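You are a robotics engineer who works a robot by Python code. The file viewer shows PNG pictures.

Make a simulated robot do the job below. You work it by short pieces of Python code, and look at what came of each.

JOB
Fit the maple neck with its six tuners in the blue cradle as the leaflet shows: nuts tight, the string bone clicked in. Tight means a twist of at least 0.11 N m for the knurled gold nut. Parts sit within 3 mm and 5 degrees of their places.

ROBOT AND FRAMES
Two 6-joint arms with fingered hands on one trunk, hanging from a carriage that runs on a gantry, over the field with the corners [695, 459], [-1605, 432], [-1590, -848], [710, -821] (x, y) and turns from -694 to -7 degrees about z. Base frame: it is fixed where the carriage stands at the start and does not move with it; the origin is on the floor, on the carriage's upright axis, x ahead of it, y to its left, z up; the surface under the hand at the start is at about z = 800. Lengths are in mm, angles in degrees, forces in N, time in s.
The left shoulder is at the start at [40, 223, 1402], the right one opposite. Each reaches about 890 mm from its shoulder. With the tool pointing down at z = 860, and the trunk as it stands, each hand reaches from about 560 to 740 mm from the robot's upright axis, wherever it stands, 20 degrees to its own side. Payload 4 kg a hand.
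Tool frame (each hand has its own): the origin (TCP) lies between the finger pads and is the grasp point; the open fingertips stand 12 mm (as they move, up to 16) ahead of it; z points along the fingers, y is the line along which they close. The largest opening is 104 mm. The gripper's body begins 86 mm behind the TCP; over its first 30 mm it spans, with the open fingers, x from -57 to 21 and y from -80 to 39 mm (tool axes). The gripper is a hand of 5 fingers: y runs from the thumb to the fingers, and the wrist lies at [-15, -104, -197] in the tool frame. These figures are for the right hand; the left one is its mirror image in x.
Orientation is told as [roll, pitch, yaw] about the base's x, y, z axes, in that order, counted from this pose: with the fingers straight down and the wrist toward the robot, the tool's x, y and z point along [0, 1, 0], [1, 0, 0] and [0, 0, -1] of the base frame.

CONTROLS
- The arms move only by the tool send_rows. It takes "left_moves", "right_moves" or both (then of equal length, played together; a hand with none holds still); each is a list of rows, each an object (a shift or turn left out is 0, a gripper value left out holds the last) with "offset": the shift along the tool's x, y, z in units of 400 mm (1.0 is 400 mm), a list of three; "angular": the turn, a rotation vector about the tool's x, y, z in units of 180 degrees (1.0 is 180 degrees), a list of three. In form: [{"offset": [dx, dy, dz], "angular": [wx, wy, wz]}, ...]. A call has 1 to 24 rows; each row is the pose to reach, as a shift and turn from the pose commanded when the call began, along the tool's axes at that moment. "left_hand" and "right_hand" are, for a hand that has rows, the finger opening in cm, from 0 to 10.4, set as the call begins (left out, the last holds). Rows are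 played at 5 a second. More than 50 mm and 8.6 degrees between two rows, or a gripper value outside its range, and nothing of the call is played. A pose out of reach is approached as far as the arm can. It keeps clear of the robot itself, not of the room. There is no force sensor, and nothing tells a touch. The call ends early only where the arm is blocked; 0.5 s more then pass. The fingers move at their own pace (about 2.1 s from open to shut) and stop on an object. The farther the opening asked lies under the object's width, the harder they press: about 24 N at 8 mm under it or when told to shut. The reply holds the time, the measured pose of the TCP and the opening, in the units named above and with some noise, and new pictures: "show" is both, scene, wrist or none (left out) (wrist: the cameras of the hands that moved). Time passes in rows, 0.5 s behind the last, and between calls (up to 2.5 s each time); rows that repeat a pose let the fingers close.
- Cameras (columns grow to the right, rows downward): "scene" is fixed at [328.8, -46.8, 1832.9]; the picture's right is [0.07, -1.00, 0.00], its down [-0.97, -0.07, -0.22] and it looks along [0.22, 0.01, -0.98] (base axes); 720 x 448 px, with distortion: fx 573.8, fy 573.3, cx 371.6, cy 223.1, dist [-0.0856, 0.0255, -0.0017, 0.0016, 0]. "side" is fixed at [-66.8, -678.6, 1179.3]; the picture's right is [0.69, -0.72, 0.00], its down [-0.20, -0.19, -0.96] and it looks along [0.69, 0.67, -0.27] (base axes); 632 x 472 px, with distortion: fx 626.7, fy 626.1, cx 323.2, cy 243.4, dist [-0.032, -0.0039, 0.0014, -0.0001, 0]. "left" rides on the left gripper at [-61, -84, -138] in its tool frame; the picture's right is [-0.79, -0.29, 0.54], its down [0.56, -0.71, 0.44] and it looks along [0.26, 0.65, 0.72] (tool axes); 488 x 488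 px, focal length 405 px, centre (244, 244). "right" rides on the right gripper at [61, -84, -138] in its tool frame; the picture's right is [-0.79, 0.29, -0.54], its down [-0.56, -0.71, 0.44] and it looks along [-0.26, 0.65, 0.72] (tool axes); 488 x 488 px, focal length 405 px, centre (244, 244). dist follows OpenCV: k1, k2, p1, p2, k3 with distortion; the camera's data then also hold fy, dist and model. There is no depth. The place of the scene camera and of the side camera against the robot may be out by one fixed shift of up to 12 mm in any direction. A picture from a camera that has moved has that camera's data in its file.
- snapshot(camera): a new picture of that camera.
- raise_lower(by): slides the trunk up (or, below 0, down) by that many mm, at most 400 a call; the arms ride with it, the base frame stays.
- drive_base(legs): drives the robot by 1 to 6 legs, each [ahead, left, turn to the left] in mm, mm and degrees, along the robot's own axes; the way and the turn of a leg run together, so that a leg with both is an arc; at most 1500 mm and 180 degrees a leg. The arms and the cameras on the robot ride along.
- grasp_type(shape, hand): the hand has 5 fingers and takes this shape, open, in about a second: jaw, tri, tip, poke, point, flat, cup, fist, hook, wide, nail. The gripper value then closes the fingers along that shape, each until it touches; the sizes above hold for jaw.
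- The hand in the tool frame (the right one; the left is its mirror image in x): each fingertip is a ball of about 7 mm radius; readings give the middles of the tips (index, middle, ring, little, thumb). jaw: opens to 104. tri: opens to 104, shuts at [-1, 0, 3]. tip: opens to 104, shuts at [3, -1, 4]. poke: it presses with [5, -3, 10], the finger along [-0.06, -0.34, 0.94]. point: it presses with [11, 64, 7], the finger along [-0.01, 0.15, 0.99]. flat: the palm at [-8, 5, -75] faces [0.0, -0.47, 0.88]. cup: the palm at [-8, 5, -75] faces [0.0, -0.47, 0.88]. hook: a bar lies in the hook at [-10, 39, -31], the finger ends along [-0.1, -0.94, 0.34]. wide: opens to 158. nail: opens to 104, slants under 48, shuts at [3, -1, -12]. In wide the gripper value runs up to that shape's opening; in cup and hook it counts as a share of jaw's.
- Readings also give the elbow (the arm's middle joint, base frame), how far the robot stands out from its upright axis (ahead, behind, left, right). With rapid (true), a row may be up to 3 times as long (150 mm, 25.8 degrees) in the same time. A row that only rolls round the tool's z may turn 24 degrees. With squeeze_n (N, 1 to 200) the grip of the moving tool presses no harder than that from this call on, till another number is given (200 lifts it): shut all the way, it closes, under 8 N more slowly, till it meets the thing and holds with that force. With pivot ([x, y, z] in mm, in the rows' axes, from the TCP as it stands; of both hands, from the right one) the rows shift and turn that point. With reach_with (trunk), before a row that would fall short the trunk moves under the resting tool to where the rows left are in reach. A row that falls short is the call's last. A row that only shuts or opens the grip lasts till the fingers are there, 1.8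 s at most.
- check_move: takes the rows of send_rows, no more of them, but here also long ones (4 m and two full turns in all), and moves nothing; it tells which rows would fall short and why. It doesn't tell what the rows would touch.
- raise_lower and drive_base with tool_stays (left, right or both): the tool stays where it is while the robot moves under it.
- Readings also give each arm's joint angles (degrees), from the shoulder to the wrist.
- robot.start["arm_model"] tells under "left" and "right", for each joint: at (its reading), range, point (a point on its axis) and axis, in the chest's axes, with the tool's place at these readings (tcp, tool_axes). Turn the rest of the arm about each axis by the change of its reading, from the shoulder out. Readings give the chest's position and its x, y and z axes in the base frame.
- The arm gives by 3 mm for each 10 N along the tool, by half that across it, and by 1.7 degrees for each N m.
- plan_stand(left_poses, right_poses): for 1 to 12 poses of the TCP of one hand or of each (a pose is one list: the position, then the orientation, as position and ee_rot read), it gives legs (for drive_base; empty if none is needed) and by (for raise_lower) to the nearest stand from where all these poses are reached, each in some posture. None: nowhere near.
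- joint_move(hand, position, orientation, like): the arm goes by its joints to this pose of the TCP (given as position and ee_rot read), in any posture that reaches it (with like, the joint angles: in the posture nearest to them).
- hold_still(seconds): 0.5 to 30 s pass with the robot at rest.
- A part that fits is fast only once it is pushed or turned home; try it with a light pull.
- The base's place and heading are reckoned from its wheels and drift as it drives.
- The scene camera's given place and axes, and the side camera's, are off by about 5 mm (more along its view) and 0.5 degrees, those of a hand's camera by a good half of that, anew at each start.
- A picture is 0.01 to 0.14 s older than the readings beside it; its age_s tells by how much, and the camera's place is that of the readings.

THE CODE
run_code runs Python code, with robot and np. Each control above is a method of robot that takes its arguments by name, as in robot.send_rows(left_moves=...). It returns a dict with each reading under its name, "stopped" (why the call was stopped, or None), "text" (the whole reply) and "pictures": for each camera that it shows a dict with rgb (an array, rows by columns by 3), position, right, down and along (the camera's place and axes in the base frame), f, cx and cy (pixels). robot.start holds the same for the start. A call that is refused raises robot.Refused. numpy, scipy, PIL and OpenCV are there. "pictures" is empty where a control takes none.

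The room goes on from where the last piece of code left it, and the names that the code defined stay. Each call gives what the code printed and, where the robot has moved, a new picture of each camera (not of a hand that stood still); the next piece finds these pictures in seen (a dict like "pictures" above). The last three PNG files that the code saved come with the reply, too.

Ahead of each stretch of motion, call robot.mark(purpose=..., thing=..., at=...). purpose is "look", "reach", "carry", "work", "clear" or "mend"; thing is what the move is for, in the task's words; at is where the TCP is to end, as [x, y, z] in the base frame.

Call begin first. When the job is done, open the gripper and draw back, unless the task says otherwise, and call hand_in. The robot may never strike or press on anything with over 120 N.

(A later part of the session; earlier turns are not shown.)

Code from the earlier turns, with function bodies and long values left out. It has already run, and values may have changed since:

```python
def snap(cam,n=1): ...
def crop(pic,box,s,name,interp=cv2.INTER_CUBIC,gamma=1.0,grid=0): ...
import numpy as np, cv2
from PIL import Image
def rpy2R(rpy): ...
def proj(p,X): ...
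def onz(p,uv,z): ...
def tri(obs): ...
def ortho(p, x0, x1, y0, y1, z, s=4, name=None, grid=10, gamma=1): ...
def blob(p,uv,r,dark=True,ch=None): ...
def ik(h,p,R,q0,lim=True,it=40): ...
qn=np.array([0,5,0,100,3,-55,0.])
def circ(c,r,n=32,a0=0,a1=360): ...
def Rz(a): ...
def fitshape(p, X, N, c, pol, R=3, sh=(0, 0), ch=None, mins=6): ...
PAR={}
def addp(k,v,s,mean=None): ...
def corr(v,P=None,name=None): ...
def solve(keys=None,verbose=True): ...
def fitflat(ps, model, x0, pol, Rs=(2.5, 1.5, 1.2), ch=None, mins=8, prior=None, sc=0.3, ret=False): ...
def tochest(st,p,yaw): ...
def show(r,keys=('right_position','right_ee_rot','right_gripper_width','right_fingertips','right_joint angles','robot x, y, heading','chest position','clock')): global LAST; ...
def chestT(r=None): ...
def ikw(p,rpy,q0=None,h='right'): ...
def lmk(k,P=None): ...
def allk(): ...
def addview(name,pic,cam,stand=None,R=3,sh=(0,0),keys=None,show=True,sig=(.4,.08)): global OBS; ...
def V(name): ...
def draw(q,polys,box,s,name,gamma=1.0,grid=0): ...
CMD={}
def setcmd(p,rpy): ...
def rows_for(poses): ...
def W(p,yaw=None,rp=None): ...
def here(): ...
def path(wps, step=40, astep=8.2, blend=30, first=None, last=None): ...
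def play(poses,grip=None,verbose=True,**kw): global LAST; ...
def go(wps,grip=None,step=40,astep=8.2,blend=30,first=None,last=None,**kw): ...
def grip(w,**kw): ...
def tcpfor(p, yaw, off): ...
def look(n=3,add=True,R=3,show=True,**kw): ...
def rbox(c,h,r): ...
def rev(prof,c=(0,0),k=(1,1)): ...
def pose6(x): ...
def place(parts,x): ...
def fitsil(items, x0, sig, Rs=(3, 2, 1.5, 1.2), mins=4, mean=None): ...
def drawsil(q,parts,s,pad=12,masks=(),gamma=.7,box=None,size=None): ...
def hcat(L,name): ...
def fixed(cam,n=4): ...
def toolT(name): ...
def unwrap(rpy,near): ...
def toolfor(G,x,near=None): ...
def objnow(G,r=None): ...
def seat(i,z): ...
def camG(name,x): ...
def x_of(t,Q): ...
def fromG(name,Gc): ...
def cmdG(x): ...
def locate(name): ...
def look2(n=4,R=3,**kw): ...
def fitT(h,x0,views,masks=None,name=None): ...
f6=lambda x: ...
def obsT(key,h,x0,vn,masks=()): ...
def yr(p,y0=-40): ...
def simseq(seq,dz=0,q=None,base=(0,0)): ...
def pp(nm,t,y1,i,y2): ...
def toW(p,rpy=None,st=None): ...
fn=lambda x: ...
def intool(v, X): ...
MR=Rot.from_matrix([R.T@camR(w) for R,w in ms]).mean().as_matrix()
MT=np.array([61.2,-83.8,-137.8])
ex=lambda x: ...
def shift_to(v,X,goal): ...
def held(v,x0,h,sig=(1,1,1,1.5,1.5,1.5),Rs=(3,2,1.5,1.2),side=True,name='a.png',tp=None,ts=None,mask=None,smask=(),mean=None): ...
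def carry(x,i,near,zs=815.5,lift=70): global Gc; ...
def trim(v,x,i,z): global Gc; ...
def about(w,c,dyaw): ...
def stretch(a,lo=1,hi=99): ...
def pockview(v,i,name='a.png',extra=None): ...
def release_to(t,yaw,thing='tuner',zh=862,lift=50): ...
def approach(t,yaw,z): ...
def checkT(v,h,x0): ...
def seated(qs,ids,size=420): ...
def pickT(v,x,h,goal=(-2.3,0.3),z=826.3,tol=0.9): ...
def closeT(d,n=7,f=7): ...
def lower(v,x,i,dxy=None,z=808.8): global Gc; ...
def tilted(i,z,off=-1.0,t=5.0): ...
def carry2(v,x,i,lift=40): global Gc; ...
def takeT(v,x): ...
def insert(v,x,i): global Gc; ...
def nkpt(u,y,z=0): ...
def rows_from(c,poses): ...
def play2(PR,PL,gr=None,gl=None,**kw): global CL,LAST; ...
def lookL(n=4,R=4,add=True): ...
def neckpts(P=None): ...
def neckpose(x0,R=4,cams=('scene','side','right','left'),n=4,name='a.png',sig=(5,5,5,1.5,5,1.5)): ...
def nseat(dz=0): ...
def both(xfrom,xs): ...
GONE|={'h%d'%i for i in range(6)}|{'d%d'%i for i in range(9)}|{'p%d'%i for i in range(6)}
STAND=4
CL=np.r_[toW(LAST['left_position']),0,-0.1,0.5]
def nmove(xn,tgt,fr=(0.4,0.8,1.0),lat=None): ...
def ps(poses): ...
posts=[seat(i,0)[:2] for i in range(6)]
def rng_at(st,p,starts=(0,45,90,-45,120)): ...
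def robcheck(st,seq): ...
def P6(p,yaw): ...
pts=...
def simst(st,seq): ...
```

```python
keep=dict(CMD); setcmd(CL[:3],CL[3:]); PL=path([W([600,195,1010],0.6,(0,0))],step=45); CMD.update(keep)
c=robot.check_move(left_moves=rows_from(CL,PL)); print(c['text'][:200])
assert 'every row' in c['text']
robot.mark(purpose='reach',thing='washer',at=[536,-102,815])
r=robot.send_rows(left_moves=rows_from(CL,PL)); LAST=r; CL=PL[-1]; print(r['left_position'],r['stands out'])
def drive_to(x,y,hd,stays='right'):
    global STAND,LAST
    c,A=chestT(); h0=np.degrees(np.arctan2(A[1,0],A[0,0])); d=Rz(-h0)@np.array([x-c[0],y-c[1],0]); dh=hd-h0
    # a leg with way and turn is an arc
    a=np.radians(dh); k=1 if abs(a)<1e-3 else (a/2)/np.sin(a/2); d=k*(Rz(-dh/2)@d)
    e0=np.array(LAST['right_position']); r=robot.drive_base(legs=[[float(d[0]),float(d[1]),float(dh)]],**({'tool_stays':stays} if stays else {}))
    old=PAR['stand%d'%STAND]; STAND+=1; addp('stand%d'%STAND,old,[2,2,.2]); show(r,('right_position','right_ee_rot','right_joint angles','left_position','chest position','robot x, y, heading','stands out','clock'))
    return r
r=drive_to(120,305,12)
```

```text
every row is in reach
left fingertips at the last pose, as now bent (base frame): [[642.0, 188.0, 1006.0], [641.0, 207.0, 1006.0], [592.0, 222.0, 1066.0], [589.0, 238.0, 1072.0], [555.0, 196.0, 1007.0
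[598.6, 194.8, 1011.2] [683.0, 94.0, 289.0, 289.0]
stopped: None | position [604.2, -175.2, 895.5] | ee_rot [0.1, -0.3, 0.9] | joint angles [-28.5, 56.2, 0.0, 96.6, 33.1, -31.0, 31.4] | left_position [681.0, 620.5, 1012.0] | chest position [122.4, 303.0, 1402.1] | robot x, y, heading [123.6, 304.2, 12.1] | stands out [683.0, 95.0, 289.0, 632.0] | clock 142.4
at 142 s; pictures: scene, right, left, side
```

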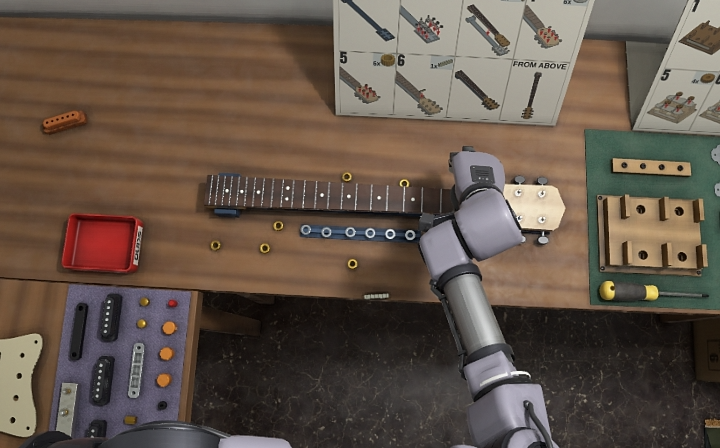

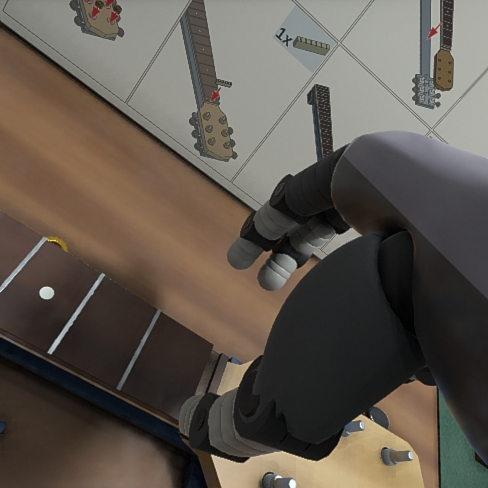

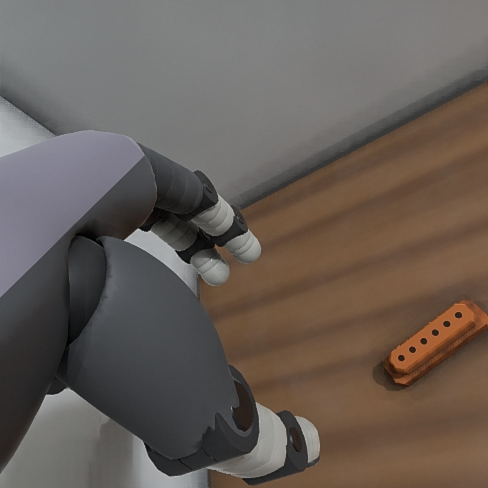

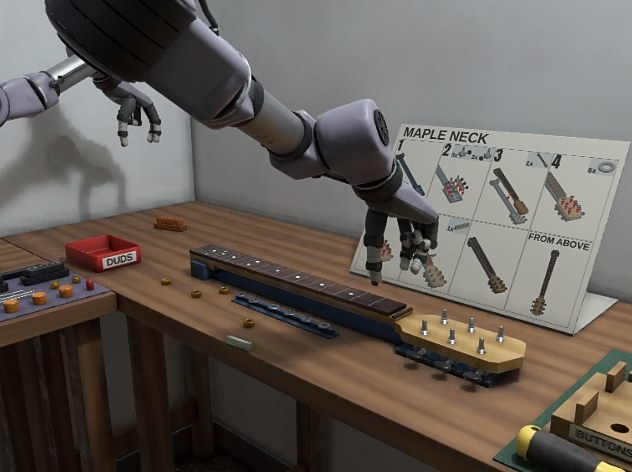

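```python
def toolplane(qs,p,R,x0,s=8,name=None,gamma=.55,ax='yz'):
    ys=np.arange(-80,80,1/s); zs=np.arange(-90,25,1/s); Y,Z=np.meshgrid(ys,zs)
    T=np.stack([np.full(Y.size,x0),Y.ravel(),Z.ravel()],1) if ax=='yz' else np.stack([Y.ravel(),np.full(Y.size,x0),Z.ravel()],1)
    uv=proj(qs,T@R.T+p).astype(np.float32)
    a=cv2.remap(np.asarray(qs['rgb'],np.float32),uv[:,0].reshape(Y.shape),uv[:,1].reshape(Y.shape),cv2.INTER_CUBIC)
    a=np.ascontiguousarray((255*(np.clip(a,0,255)/255)**gamma).astype(np.uint8))
    for y in range(-80,80,10):
        for z in range(-90,25,10): cv2.circle(a,(int((y+80)*s),int((z+90)*s)),2,(255,0,0) if y and z else (255,255,0),-1)
        cv2.putText(a,str(y),(int((y+80)*s)-8,12),0,0.4,(255,255,0),1)
    for z in range(-90,25,10): cv2.putText(a,str(z),(2,int((z+90)*s)+4),0,0.4,(255,255,0),1)
    if name: Image.fromarray(a).save(name)
    return a
p,R=toolT('v21'); a=toolplane(V('sv21'),p,R,-10,7,'a.png')
p,R=toolT('v40'); b=toolplane(V('sv40'),p,R,10,7,'b.png',ax='xz')
ortho(corr(dict(snap('scene',6),cam='scene',stand=0)),480,680,-130,160,844.7,4.5,'c.png',gamma=.8);
```

```text
at 142 s; pictures: a.png, b.png, c.png
```

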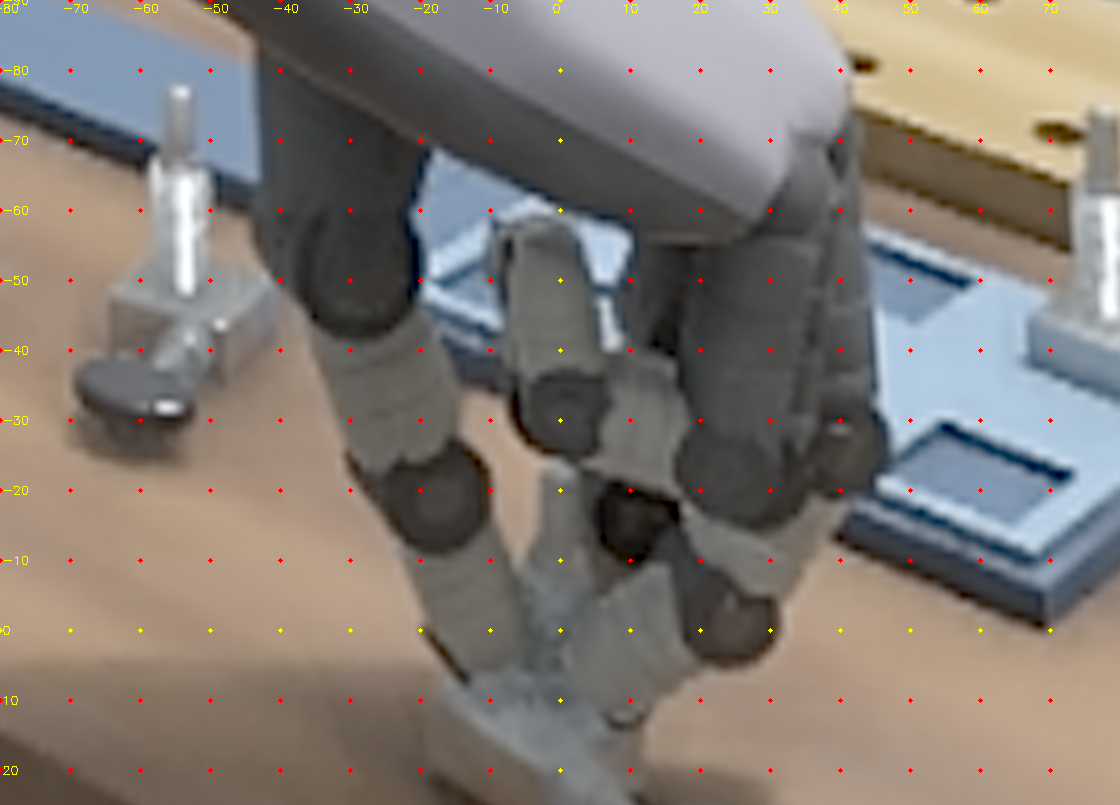

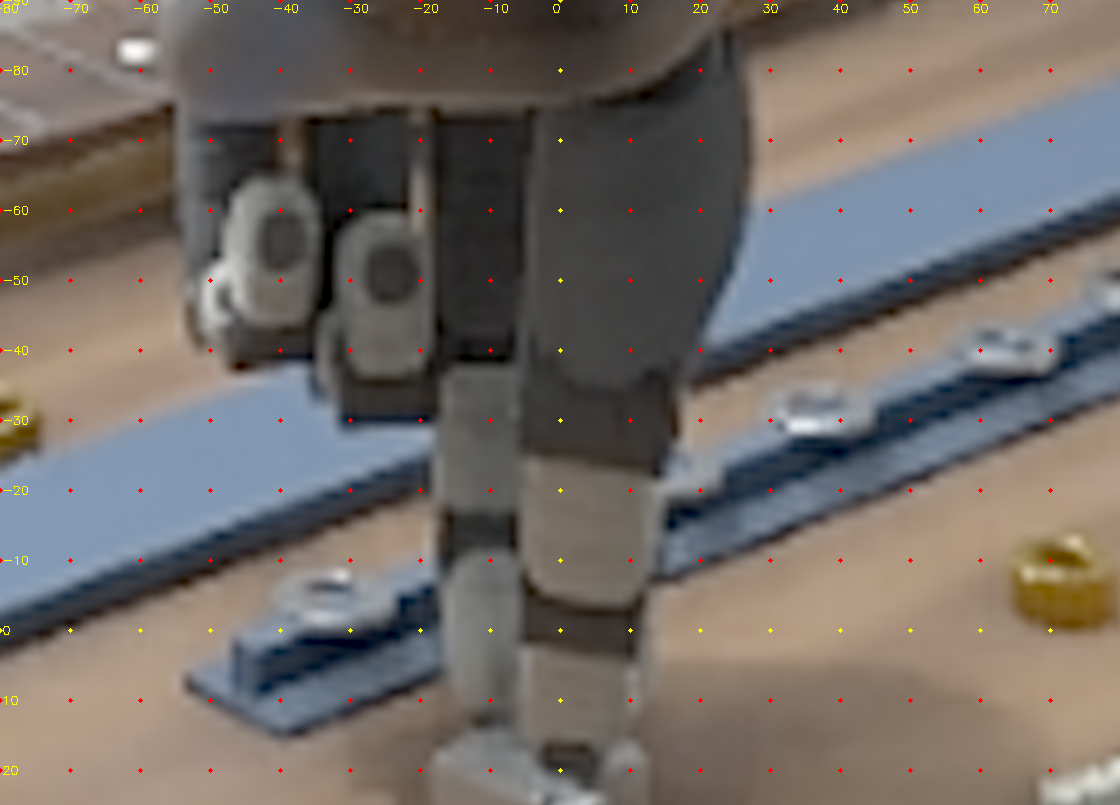

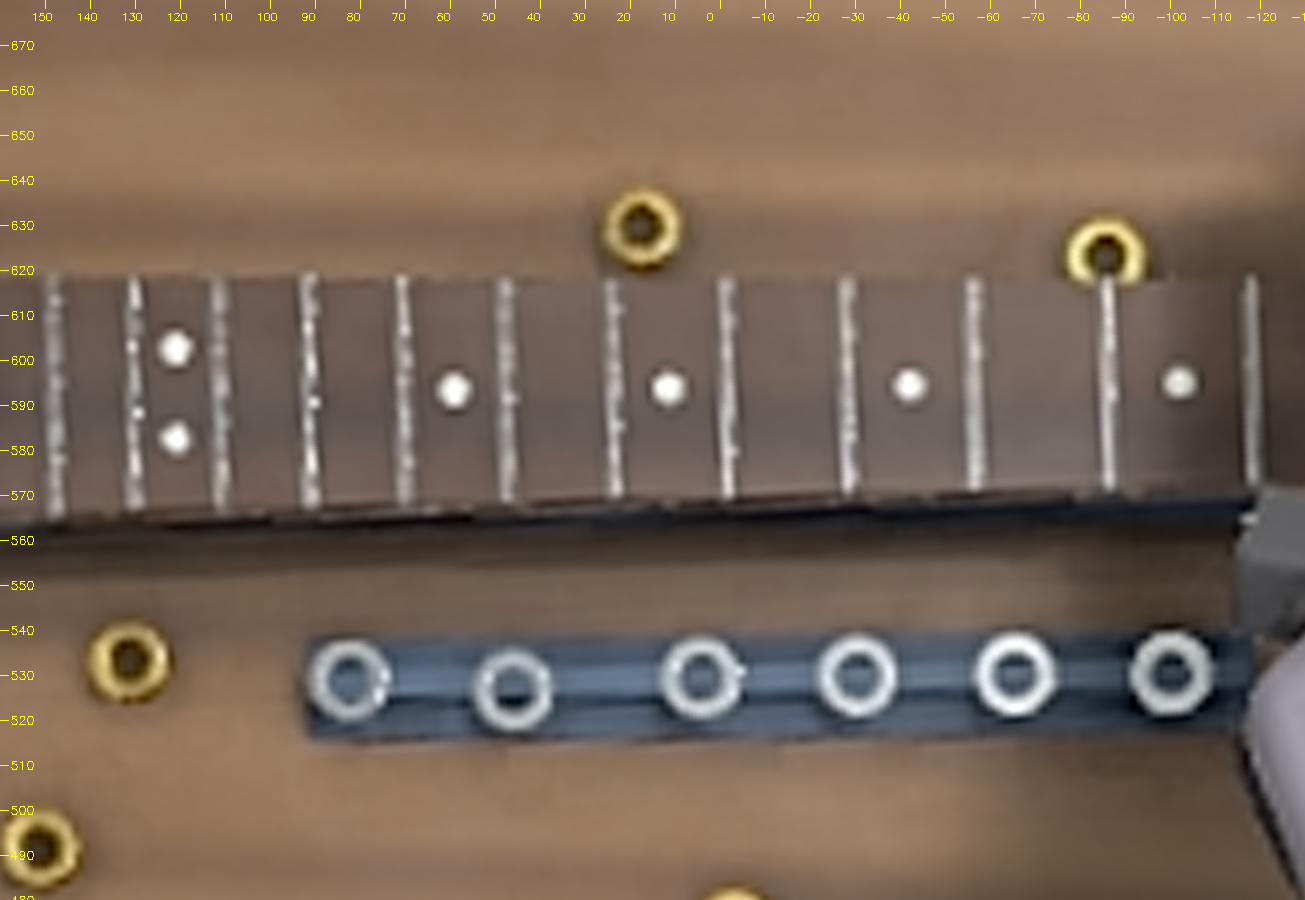

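```python
setcmd(toW(LAST['right_position']),[0.1,-0.3,0.9])
def chk(seq):
    t=robot.check_move(right_moves=rows_for(seq))['text']; return ' '.join(l for l in t.split('\n') if 'fingertips' not in l)[:420]
for i in range(6):
    w=lmk('w%d'%i); print(i,w,chk([P6((536,-102,870),-80),P6((w[0],w[1],850),-95),P6((w[0],w[1],803),-95)]))
for i in range(6):
    print(i,chk([P6((*posts[i],875),-50),P6((*posts[i],828),-50),P6((*posts[i],828),-100)]))
```

```text
0 [ 537.06 -102.25  812.72] every row is in reach
1 [536.69 -66.26 812.72] every row is in reach
2 [536.28 -30.27 812.72] every row is in reach
3 [535.88   5.76 812.72] every row is in reach
4 [533.09  48.75 812.72] every row is in reach
5 [535.4   86.49 812.72] right hand would fall short: row 2 (row 2: the arm would meet the robot's body; short by 6.0 mm and 0.0 degrees; another posture of the arm reaches the last pose; with reach_with the robot looks for a place from which the rows are in reach)
0 every row is in reach
1 every row is in reach
2 every row is in reach
3 every row is in reach
4 every row is in reach
5 every row is in reach
at 142 s; pictures: scene, side
```

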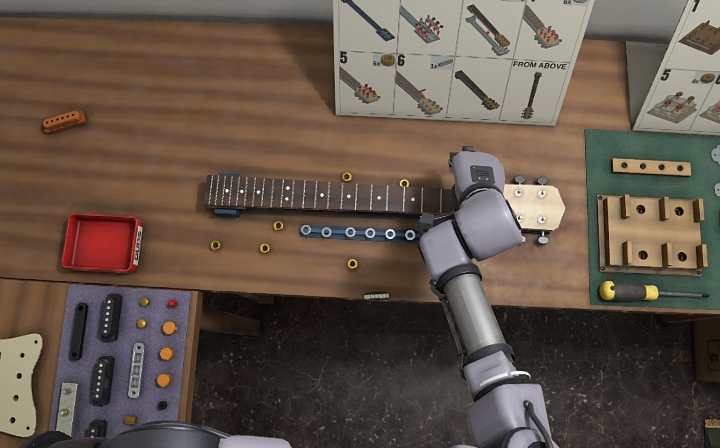

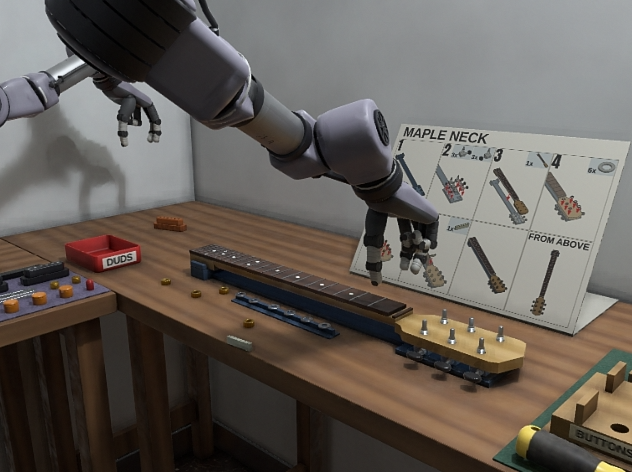

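```python
import inspect
import dis,io,contextlib
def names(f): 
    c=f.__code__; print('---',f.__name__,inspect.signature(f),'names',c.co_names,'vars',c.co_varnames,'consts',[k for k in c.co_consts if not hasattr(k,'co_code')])
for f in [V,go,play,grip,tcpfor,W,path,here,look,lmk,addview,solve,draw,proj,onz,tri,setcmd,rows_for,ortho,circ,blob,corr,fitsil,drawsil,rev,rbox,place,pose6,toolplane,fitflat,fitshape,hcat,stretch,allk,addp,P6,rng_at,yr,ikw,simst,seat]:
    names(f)
print(CMD); print(PAR.keys()); print(GONE); print(MR,MT)
```

```text
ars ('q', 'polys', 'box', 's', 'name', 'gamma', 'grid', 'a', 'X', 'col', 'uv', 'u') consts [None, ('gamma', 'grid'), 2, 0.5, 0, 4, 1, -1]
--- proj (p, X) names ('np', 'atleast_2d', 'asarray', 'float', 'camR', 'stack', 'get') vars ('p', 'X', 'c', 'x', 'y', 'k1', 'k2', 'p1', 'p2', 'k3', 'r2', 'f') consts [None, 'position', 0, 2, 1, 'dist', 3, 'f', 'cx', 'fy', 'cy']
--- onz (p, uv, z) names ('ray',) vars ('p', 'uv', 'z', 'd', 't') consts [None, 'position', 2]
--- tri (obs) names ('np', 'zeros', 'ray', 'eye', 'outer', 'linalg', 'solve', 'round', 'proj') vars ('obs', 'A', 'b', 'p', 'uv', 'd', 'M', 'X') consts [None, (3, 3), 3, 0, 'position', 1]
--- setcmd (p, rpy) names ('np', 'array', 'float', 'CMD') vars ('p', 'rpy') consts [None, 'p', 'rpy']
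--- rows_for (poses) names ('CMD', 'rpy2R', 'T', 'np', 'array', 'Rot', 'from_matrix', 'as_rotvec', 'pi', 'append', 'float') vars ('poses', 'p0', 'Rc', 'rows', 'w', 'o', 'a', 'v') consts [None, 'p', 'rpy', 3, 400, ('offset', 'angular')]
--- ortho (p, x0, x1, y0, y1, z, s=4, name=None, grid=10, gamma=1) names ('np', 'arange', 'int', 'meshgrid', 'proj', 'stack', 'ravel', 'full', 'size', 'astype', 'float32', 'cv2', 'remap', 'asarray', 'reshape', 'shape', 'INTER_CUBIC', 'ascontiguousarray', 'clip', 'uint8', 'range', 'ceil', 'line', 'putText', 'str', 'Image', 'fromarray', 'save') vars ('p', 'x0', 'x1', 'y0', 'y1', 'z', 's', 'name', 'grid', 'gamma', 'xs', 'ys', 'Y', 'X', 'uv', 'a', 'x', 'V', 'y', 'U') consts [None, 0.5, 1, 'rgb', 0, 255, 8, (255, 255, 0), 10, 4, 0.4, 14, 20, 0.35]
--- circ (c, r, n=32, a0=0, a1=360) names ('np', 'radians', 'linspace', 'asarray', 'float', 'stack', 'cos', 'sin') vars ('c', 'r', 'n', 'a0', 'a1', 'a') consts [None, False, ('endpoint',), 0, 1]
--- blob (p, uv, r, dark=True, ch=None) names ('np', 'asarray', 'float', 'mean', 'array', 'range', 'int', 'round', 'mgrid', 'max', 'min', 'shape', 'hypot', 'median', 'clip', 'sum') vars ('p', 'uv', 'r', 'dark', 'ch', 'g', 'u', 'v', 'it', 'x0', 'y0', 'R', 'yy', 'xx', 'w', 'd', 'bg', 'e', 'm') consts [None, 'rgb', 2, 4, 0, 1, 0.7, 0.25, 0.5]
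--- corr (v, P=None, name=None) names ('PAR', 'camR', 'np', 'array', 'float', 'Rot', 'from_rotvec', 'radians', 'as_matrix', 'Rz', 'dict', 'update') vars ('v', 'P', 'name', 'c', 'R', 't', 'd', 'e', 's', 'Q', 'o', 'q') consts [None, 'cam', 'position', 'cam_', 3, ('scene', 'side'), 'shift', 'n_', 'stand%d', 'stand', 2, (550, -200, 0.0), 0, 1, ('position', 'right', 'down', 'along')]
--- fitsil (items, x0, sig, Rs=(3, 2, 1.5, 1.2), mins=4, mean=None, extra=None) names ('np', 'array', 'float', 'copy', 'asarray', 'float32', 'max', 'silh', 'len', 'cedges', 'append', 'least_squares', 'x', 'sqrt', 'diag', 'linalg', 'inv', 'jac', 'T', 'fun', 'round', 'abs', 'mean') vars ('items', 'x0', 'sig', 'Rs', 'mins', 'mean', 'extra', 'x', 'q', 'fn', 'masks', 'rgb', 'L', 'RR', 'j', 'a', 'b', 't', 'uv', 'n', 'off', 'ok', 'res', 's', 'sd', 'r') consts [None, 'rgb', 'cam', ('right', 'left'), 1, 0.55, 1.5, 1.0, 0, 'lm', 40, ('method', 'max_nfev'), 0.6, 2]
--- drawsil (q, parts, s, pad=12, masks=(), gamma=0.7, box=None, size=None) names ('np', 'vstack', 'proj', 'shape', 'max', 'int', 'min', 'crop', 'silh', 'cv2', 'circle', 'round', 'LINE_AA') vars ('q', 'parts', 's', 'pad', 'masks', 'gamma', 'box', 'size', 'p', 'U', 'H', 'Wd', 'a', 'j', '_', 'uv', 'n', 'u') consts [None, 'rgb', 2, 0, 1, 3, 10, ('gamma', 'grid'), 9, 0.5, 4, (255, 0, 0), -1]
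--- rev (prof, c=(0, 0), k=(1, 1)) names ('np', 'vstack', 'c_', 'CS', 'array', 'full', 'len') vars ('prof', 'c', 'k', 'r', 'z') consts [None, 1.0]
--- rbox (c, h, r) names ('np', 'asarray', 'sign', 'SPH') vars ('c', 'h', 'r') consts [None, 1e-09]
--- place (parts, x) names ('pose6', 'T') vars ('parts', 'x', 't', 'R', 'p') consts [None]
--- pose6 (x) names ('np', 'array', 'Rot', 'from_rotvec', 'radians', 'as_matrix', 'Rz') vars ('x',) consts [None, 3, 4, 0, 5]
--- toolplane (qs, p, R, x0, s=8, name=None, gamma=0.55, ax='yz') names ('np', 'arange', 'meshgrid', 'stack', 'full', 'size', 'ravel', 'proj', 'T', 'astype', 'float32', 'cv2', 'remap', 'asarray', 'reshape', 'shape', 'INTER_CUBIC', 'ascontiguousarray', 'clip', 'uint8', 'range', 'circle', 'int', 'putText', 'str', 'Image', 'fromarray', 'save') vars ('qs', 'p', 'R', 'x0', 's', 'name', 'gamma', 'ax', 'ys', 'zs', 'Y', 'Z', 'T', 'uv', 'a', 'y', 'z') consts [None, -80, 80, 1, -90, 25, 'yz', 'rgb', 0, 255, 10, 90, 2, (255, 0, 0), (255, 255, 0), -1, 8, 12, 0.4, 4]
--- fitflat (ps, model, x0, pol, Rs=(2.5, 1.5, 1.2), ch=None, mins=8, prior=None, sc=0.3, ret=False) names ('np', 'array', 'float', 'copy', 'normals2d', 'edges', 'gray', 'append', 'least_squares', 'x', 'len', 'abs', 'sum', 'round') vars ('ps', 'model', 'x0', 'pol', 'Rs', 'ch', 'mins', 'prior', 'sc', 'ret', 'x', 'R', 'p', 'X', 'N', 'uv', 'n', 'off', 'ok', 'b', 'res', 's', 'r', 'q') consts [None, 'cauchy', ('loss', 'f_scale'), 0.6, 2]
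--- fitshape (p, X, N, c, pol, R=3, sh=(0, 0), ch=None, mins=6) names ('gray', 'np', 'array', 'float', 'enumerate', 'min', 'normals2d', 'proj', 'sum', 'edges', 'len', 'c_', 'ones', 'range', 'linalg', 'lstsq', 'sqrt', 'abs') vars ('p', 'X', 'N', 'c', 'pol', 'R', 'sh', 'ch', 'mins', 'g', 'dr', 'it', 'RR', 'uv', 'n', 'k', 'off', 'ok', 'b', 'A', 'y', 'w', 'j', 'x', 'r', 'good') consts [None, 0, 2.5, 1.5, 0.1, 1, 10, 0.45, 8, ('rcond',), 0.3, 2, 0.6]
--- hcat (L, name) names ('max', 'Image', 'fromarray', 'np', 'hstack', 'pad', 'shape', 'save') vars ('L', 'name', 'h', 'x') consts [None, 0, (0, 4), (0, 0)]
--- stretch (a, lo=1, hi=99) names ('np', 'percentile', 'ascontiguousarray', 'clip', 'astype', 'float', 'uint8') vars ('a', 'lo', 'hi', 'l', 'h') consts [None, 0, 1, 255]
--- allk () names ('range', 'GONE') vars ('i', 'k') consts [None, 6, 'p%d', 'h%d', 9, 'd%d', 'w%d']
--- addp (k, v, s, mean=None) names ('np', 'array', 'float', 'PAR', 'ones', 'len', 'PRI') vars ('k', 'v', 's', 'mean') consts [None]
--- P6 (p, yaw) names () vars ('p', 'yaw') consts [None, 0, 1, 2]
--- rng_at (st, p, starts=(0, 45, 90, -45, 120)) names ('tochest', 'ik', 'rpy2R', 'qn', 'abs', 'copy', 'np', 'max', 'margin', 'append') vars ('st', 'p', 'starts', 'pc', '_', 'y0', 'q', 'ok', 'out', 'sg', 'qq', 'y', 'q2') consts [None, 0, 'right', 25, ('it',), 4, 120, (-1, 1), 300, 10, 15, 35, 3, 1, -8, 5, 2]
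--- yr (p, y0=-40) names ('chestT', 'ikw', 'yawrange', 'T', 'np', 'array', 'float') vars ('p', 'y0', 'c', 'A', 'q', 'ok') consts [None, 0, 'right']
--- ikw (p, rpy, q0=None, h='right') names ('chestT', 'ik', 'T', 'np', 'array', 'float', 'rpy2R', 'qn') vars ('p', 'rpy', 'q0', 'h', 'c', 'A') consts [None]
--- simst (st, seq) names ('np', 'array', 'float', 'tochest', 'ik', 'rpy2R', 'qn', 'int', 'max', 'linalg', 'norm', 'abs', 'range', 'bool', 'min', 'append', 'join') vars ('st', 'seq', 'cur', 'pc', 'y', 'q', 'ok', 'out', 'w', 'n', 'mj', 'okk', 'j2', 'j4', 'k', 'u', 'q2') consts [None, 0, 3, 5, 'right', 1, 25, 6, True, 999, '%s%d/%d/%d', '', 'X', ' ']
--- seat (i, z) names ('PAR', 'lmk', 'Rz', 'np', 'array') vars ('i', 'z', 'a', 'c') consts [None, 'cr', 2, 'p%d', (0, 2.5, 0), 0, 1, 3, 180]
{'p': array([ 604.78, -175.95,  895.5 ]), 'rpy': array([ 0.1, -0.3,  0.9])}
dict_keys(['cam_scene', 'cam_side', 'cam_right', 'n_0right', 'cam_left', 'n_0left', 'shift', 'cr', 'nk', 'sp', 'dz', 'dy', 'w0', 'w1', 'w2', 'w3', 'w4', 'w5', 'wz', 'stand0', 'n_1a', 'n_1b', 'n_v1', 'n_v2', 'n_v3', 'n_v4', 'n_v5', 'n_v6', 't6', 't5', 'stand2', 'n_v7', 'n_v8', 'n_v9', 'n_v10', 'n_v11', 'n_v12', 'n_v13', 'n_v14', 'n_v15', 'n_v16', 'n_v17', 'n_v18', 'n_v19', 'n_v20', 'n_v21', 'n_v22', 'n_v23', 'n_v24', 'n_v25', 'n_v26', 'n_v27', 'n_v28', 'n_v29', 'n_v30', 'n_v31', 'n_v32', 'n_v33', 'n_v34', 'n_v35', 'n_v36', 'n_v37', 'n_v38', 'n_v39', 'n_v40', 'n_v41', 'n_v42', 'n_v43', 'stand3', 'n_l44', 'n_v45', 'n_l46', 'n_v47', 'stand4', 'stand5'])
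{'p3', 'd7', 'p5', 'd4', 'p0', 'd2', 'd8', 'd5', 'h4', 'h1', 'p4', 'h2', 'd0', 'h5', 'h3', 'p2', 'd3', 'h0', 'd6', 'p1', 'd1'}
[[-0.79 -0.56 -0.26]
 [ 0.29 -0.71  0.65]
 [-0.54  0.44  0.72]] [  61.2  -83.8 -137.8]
at 142 s; pictures: none, as the robot has not moved
```

```python
qs=fixed('scene',6); qd=fixed('side',6)
ortho(qs,400,700,-380,290,808,s=2.2,name='a.png',grid=50,gamma=.8)
crop(qd,(0,0,632,472),2,'b.png',gamma=.8)
pr=snap('right',3); crop(pr,(0,0,488,488),2,'c.png',gamma=.8);
```

```text
at 142 s; pictures: a.png, b.png, c.png
```

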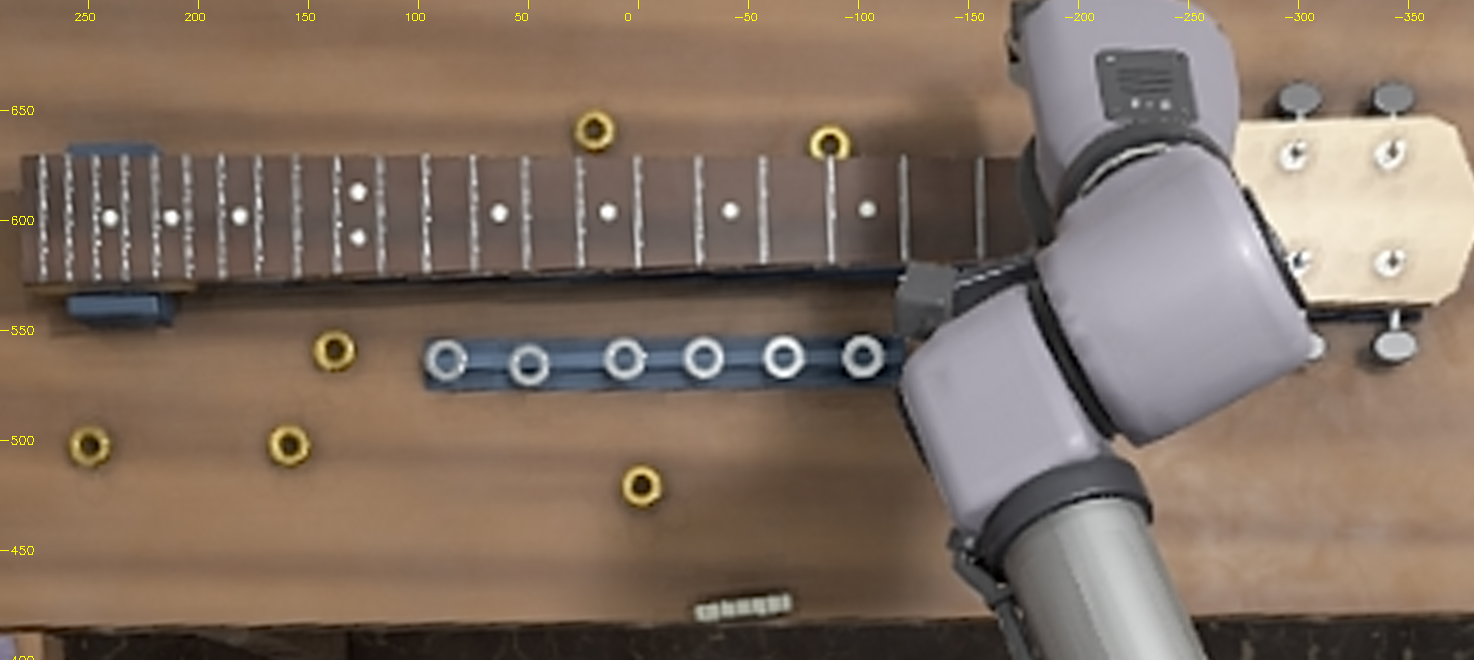

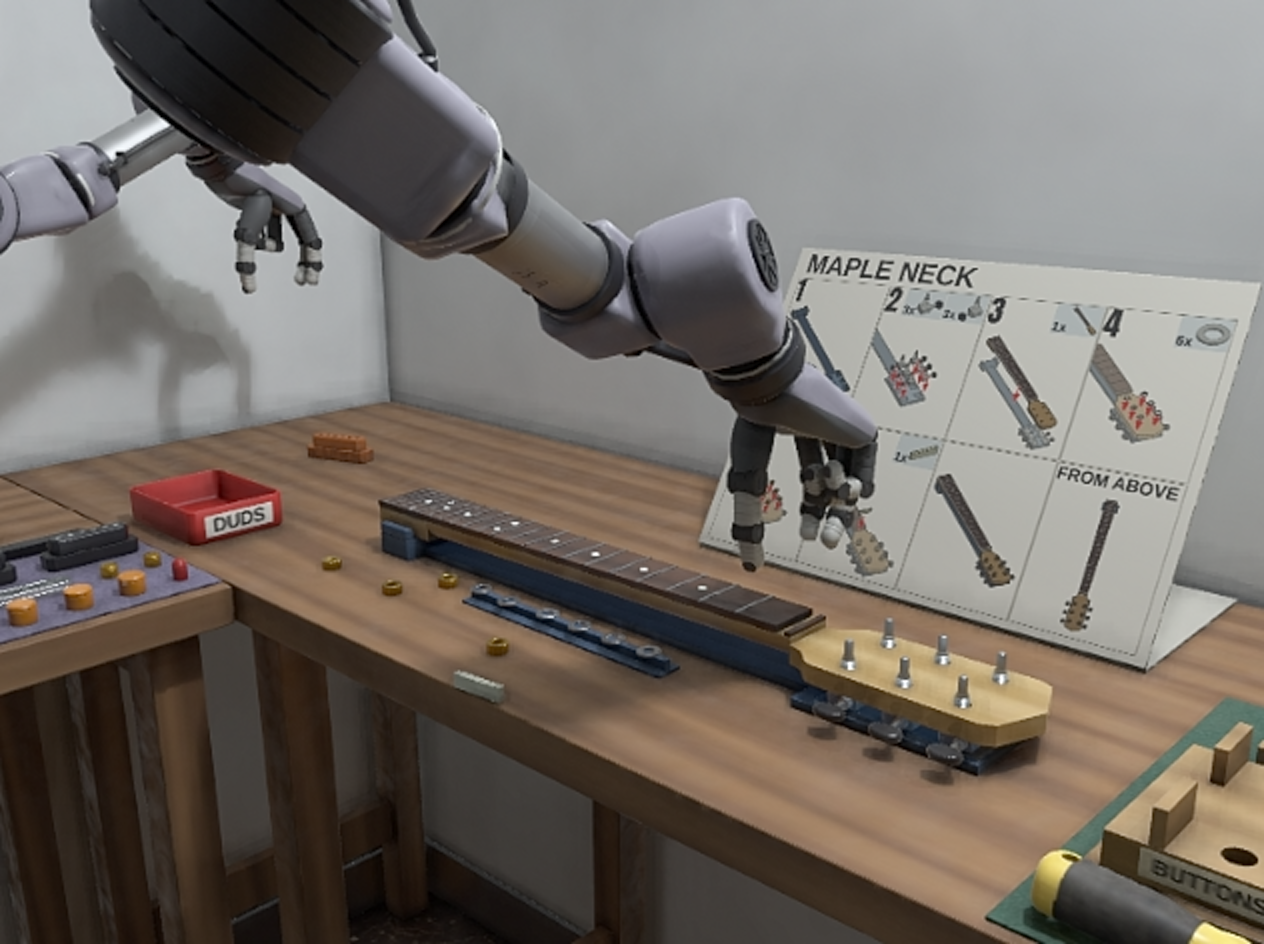

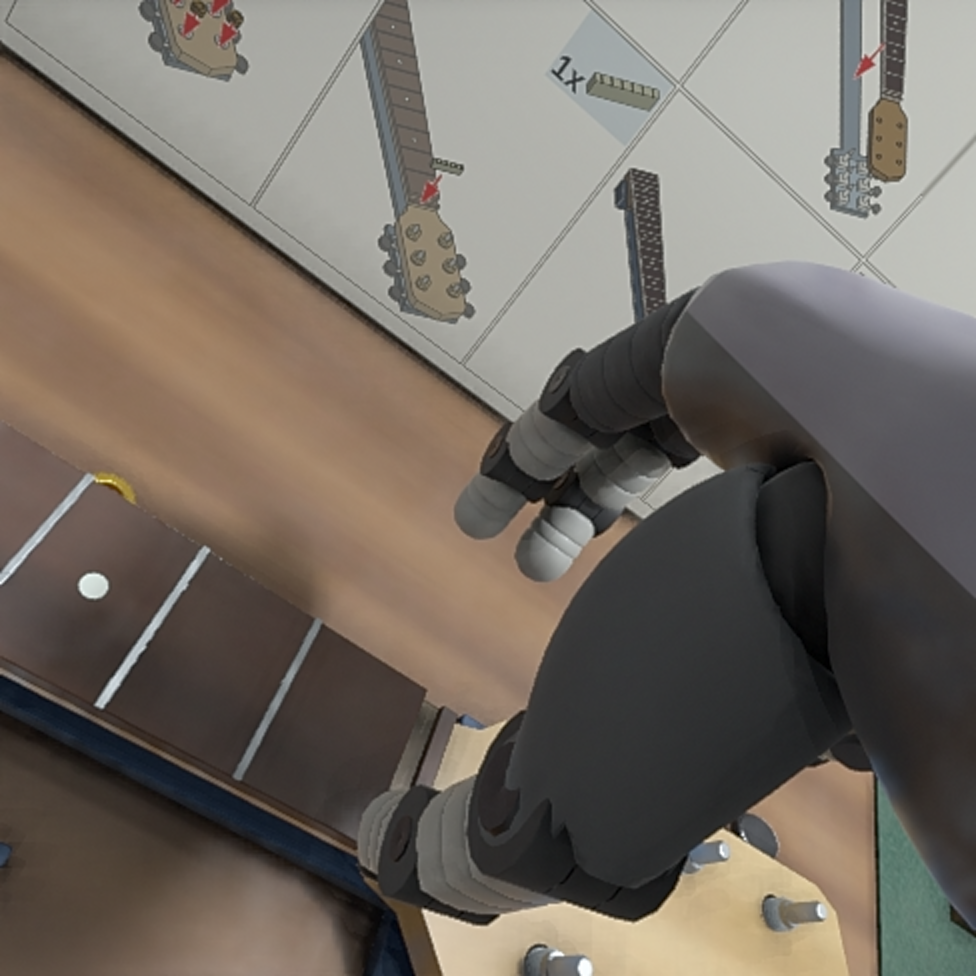

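```python
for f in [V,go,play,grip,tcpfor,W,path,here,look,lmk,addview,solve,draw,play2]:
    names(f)
print(here(), W([1,2,3],10), tcpfor(np.array([500,0,800.]),-90,np.array([3,-1,0.])))
print({k:np.round(v,2) for k,v in PAR.items() if k.startswith(('cam','shift','stand','w'))})
```

```text
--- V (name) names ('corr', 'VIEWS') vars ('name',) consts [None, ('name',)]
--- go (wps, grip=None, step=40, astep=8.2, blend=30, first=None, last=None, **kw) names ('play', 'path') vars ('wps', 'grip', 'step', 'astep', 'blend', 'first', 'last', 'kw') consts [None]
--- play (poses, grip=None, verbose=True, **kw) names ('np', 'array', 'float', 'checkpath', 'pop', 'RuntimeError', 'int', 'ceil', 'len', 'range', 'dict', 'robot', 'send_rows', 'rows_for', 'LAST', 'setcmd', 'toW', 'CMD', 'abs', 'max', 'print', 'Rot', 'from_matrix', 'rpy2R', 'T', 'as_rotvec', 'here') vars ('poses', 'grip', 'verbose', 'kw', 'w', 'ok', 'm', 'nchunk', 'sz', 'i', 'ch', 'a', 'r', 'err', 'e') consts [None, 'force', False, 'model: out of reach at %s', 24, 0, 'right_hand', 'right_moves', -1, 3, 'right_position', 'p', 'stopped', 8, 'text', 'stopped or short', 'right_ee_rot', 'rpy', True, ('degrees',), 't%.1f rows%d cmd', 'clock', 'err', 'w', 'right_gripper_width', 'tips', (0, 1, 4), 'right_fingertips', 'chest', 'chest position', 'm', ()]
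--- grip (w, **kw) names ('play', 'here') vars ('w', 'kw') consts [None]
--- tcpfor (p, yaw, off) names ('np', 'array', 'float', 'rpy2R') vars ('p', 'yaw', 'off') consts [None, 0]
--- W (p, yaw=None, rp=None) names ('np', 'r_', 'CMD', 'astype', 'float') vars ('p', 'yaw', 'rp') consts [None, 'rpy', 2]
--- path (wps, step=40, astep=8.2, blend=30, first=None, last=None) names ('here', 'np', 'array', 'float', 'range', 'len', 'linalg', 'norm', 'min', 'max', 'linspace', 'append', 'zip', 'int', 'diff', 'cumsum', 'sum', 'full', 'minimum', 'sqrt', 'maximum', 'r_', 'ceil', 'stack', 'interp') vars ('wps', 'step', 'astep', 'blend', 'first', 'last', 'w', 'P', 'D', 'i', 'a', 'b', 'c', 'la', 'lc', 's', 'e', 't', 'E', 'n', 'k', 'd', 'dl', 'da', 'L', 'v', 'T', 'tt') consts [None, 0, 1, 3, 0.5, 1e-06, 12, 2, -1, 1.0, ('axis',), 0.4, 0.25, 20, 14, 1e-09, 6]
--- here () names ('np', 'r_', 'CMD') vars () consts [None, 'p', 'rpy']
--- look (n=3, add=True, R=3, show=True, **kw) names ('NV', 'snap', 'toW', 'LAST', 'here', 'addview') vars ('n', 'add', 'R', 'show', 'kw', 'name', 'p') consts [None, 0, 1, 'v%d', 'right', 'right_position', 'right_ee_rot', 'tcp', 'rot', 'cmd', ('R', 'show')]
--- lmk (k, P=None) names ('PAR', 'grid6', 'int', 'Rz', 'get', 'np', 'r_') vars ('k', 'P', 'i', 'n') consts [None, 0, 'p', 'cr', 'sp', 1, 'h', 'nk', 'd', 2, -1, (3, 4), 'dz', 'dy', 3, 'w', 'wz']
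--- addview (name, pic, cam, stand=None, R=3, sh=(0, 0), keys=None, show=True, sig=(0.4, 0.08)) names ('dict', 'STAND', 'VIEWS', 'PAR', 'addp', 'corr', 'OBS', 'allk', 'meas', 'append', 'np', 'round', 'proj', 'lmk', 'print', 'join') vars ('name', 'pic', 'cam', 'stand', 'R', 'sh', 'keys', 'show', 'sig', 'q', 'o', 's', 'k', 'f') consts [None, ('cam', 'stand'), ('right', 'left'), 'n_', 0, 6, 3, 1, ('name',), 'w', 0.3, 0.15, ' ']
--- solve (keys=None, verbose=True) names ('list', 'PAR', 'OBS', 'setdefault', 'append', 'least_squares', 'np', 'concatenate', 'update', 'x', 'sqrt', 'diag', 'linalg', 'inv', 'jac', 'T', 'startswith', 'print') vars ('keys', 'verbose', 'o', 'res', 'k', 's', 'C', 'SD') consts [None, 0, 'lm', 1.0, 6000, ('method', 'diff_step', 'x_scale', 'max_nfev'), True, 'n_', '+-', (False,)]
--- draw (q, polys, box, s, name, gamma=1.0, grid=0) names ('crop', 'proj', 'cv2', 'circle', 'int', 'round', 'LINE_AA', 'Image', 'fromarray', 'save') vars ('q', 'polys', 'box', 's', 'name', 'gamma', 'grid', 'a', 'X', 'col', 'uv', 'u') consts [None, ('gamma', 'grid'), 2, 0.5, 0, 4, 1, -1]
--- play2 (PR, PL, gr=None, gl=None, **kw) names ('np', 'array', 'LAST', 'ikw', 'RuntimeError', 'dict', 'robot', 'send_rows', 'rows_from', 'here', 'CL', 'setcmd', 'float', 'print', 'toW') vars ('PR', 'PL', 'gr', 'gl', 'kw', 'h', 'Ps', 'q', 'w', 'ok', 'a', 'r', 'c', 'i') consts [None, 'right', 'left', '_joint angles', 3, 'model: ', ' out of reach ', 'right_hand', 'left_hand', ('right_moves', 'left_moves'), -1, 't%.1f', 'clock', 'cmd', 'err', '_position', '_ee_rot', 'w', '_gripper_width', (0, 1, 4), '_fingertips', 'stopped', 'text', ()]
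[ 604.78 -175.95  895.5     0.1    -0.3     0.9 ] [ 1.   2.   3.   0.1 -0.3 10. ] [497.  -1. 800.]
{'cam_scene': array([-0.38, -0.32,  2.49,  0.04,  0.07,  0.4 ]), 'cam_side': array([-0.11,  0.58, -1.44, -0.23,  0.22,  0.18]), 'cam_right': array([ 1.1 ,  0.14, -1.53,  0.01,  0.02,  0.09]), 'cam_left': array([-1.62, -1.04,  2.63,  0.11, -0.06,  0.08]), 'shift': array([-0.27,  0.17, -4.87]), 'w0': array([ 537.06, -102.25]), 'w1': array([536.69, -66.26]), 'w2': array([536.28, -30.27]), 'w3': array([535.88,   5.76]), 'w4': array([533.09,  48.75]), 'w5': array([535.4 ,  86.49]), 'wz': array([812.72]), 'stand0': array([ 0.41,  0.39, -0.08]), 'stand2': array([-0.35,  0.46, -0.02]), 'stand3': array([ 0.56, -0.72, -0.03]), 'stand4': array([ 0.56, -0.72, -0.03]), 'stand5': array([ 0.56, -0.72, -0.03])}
at 142 s; pictures: none, as the robot has not moved
```

```python
robot.mark(purpose='reach',thing='washer',at=[537,-102,850])
r=robot.grasp_type(shape='nail',hand='right'); show(r)
print(r['text'])
for i in range(6):
    w=lmk('w%d'%i)
    print(i,chk([np.r_[w[:2],848,0,0,-90],np.r_[w[:2],812,0,0,-90]]))
```

```text
stopped: None | position [604.2, -175.5, 895.7] | ee_rot [0.1, -0.3, 0.9] | gripper_width 97.1 | fingertips [[10.8, 55.6, 3.8], [-9.6, -2.8, -45.2], [-25.8, -6.9, -56.3], [-42.0, -9.2, -62.1], [0.1, -58.6, 2.0]] | joint angles [-28.5, 56.1, 0.0, 96.6, 33.1, -31.0, 31.5] | robot x, y, heading [123.6, 304.2, 12.1] | chest position [122.4, 302.8, 1402.1] | clock 143.3
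clock: 143.3
left_position: [681.0, 620.1, 1011.9]
left_ee_rot: [-0.1, 0.0, 12.8]
left_gripper_width: 70.2
left_shape: tri
left_fingertips: [[-8.8, 42.0, 4.1], [10.3, 41.5, 2.8], [25.5, -7.4, -55.8], [42.0, -9.8, -62.6], [0.5, -43.8, 3.4]]
left_joint angles: [25.5, -11.6, 0.0, 88.2, -12.2, -76.7, 1.1]
left_elbow: [300.1, 496.4, 1112.2]
right_position: [604.2, -175.5, 895.7]
right_ee_rot: [0.1, -0.3, 0.9]
right_gripper_width: 97.1
right_shape: nail
right_fingertips: [[10.8, 55.6, 3.8], [-9.6, -2.8, -45.2], [-25.8, -6.9, -56.3], [-42.0, -9.2, -62.1], [0.1, -58.6, 2.0]]
right_joint angles: [-28.5, 56.1, 0.0, 96.6, 33.1, -31.0, 31.5]
right_elbow: [206.7, -199.6, 1219.2]
trunk travel left (down, up): [-575.0, 225.0]
robot x, y, heading: [123.6, 304.2, 12.1]
stands out: [683.0, 95.0, 289.0, 633.0]
chest position: [122.4, 302.8, 1402.1]
chest axes: [[0.9782, 0.2079, 0.0], [-0.2079, 0.9782, 0.0], [0.0, 0.0, 1.0]]
0 every row is in reach
1 every row is in reach
2 every row is in reach
3 every row is in reach
4 every row is in reach
5 right hand would fall short: row 1 (row 1: the arm would meet the robot's body; short by 6.0 mm and 2.0 degrees; another posture of the arm reaches the last pose; with reach_with the robot looks for a place from which the rows are in reach)
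at 144 s; pictures: scene, right, side
```

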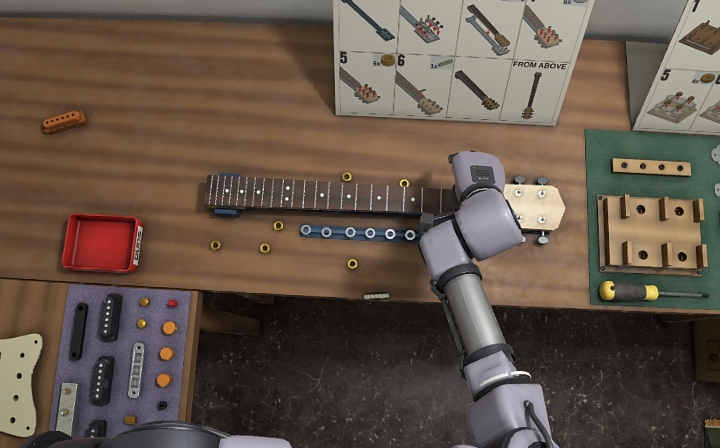

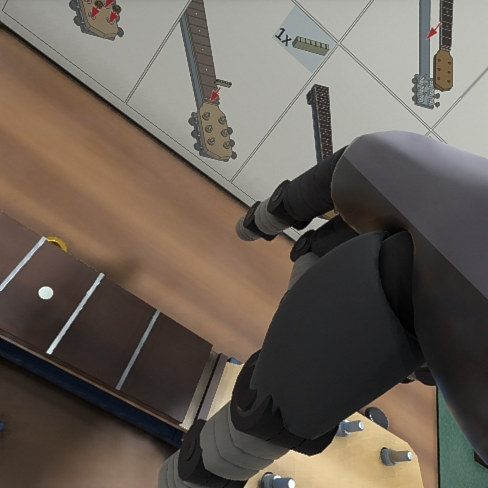

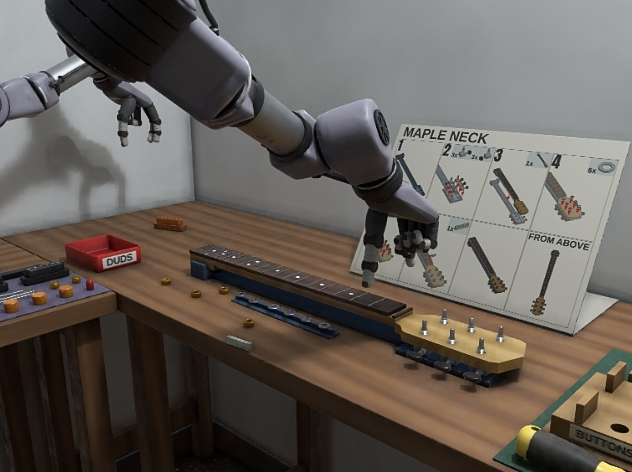

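```python
w=lmk('w0'); yaw=-97
p=tcpfor(w,yaw,np.array([3,-1,0.]))
robot.mark(purpose='reach',thing='washer',at=[float(p[0]),float(p[1]),840])
go([np.r_[p[:2],880,0,0,yaw+10],np.r_[p[:2],838,0,0,yaw]],grip=2.8 if False else 28) if False else None
import dis
print([ (i.opname,i.argrepr) for i in dis.get_instructions(play) if 0][:1])
src=[i for i in dis.get_instructions(play)]
for k,i in enumerate(src):
    if i.argrepr=="'right_hand'": print([(j.opname,j.argrepr) for j in src[k-10:k+3]])
```

```text
[]
[('LOAD_FAST', 'kw'), ('CALL', ''), ('STORE_FAST', 'a'), ('LOAD_FAST', 'grip'), ('POP_JUMP_IF_NONE', 'to L5'), ('LOAD_FAST', 'i'), ('LOAD_CONST', '0'), ('COMPARE_OP', 'bool(==)'), ('POP_JUMP_IF_FALSE', 'to L5'), ('LOAD_FAST_LOAD_FAST', 'grip, a'), ('LOAD_CONST', "'right_hand'"), ('STORE_SUBSCR', ''), ('LOAD_GLOBAL', 'robot')]
at 144 s; pictures: none, as the robot has not moved
```

```python
go([np.r_[p[:2],880,0,0,yaw+10],np.r_[p[:2],838,0,0,yaw]],grip=2.8)
v=look2()
q=V(v); crop(q,(0,0,488,488),2,'c.png',gamma=.8)
qd=fixed('side',4); u=proj(qd,w)[0].astype(int); crop(qd,(u[0]-70,u[1]-90,u[0]+70,u[1]+30),7,'b.png',gamma=.7);
```

```text
t150.1 rows14 cmd [ 533.96 -102.88  838.      0.      0.    -97.  ] err [-1.85 -2.94  1.1 ] [-0.09  0.11  0.1 ] w 28.1 tips [[8.4, 19.6, -11.9], [-9.9, -4.8, -47.3], [1.0, -21.8, -12.6]] chest [122.4, 302.7, 1402.1] m 19.4
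v48 ['w0', 'w1'] res 0.21 [-0.66  0.25 -0.02  0.02  0.05 -0.03]
at 150 s; pictures: scene, right, side, c.png, b.png
```

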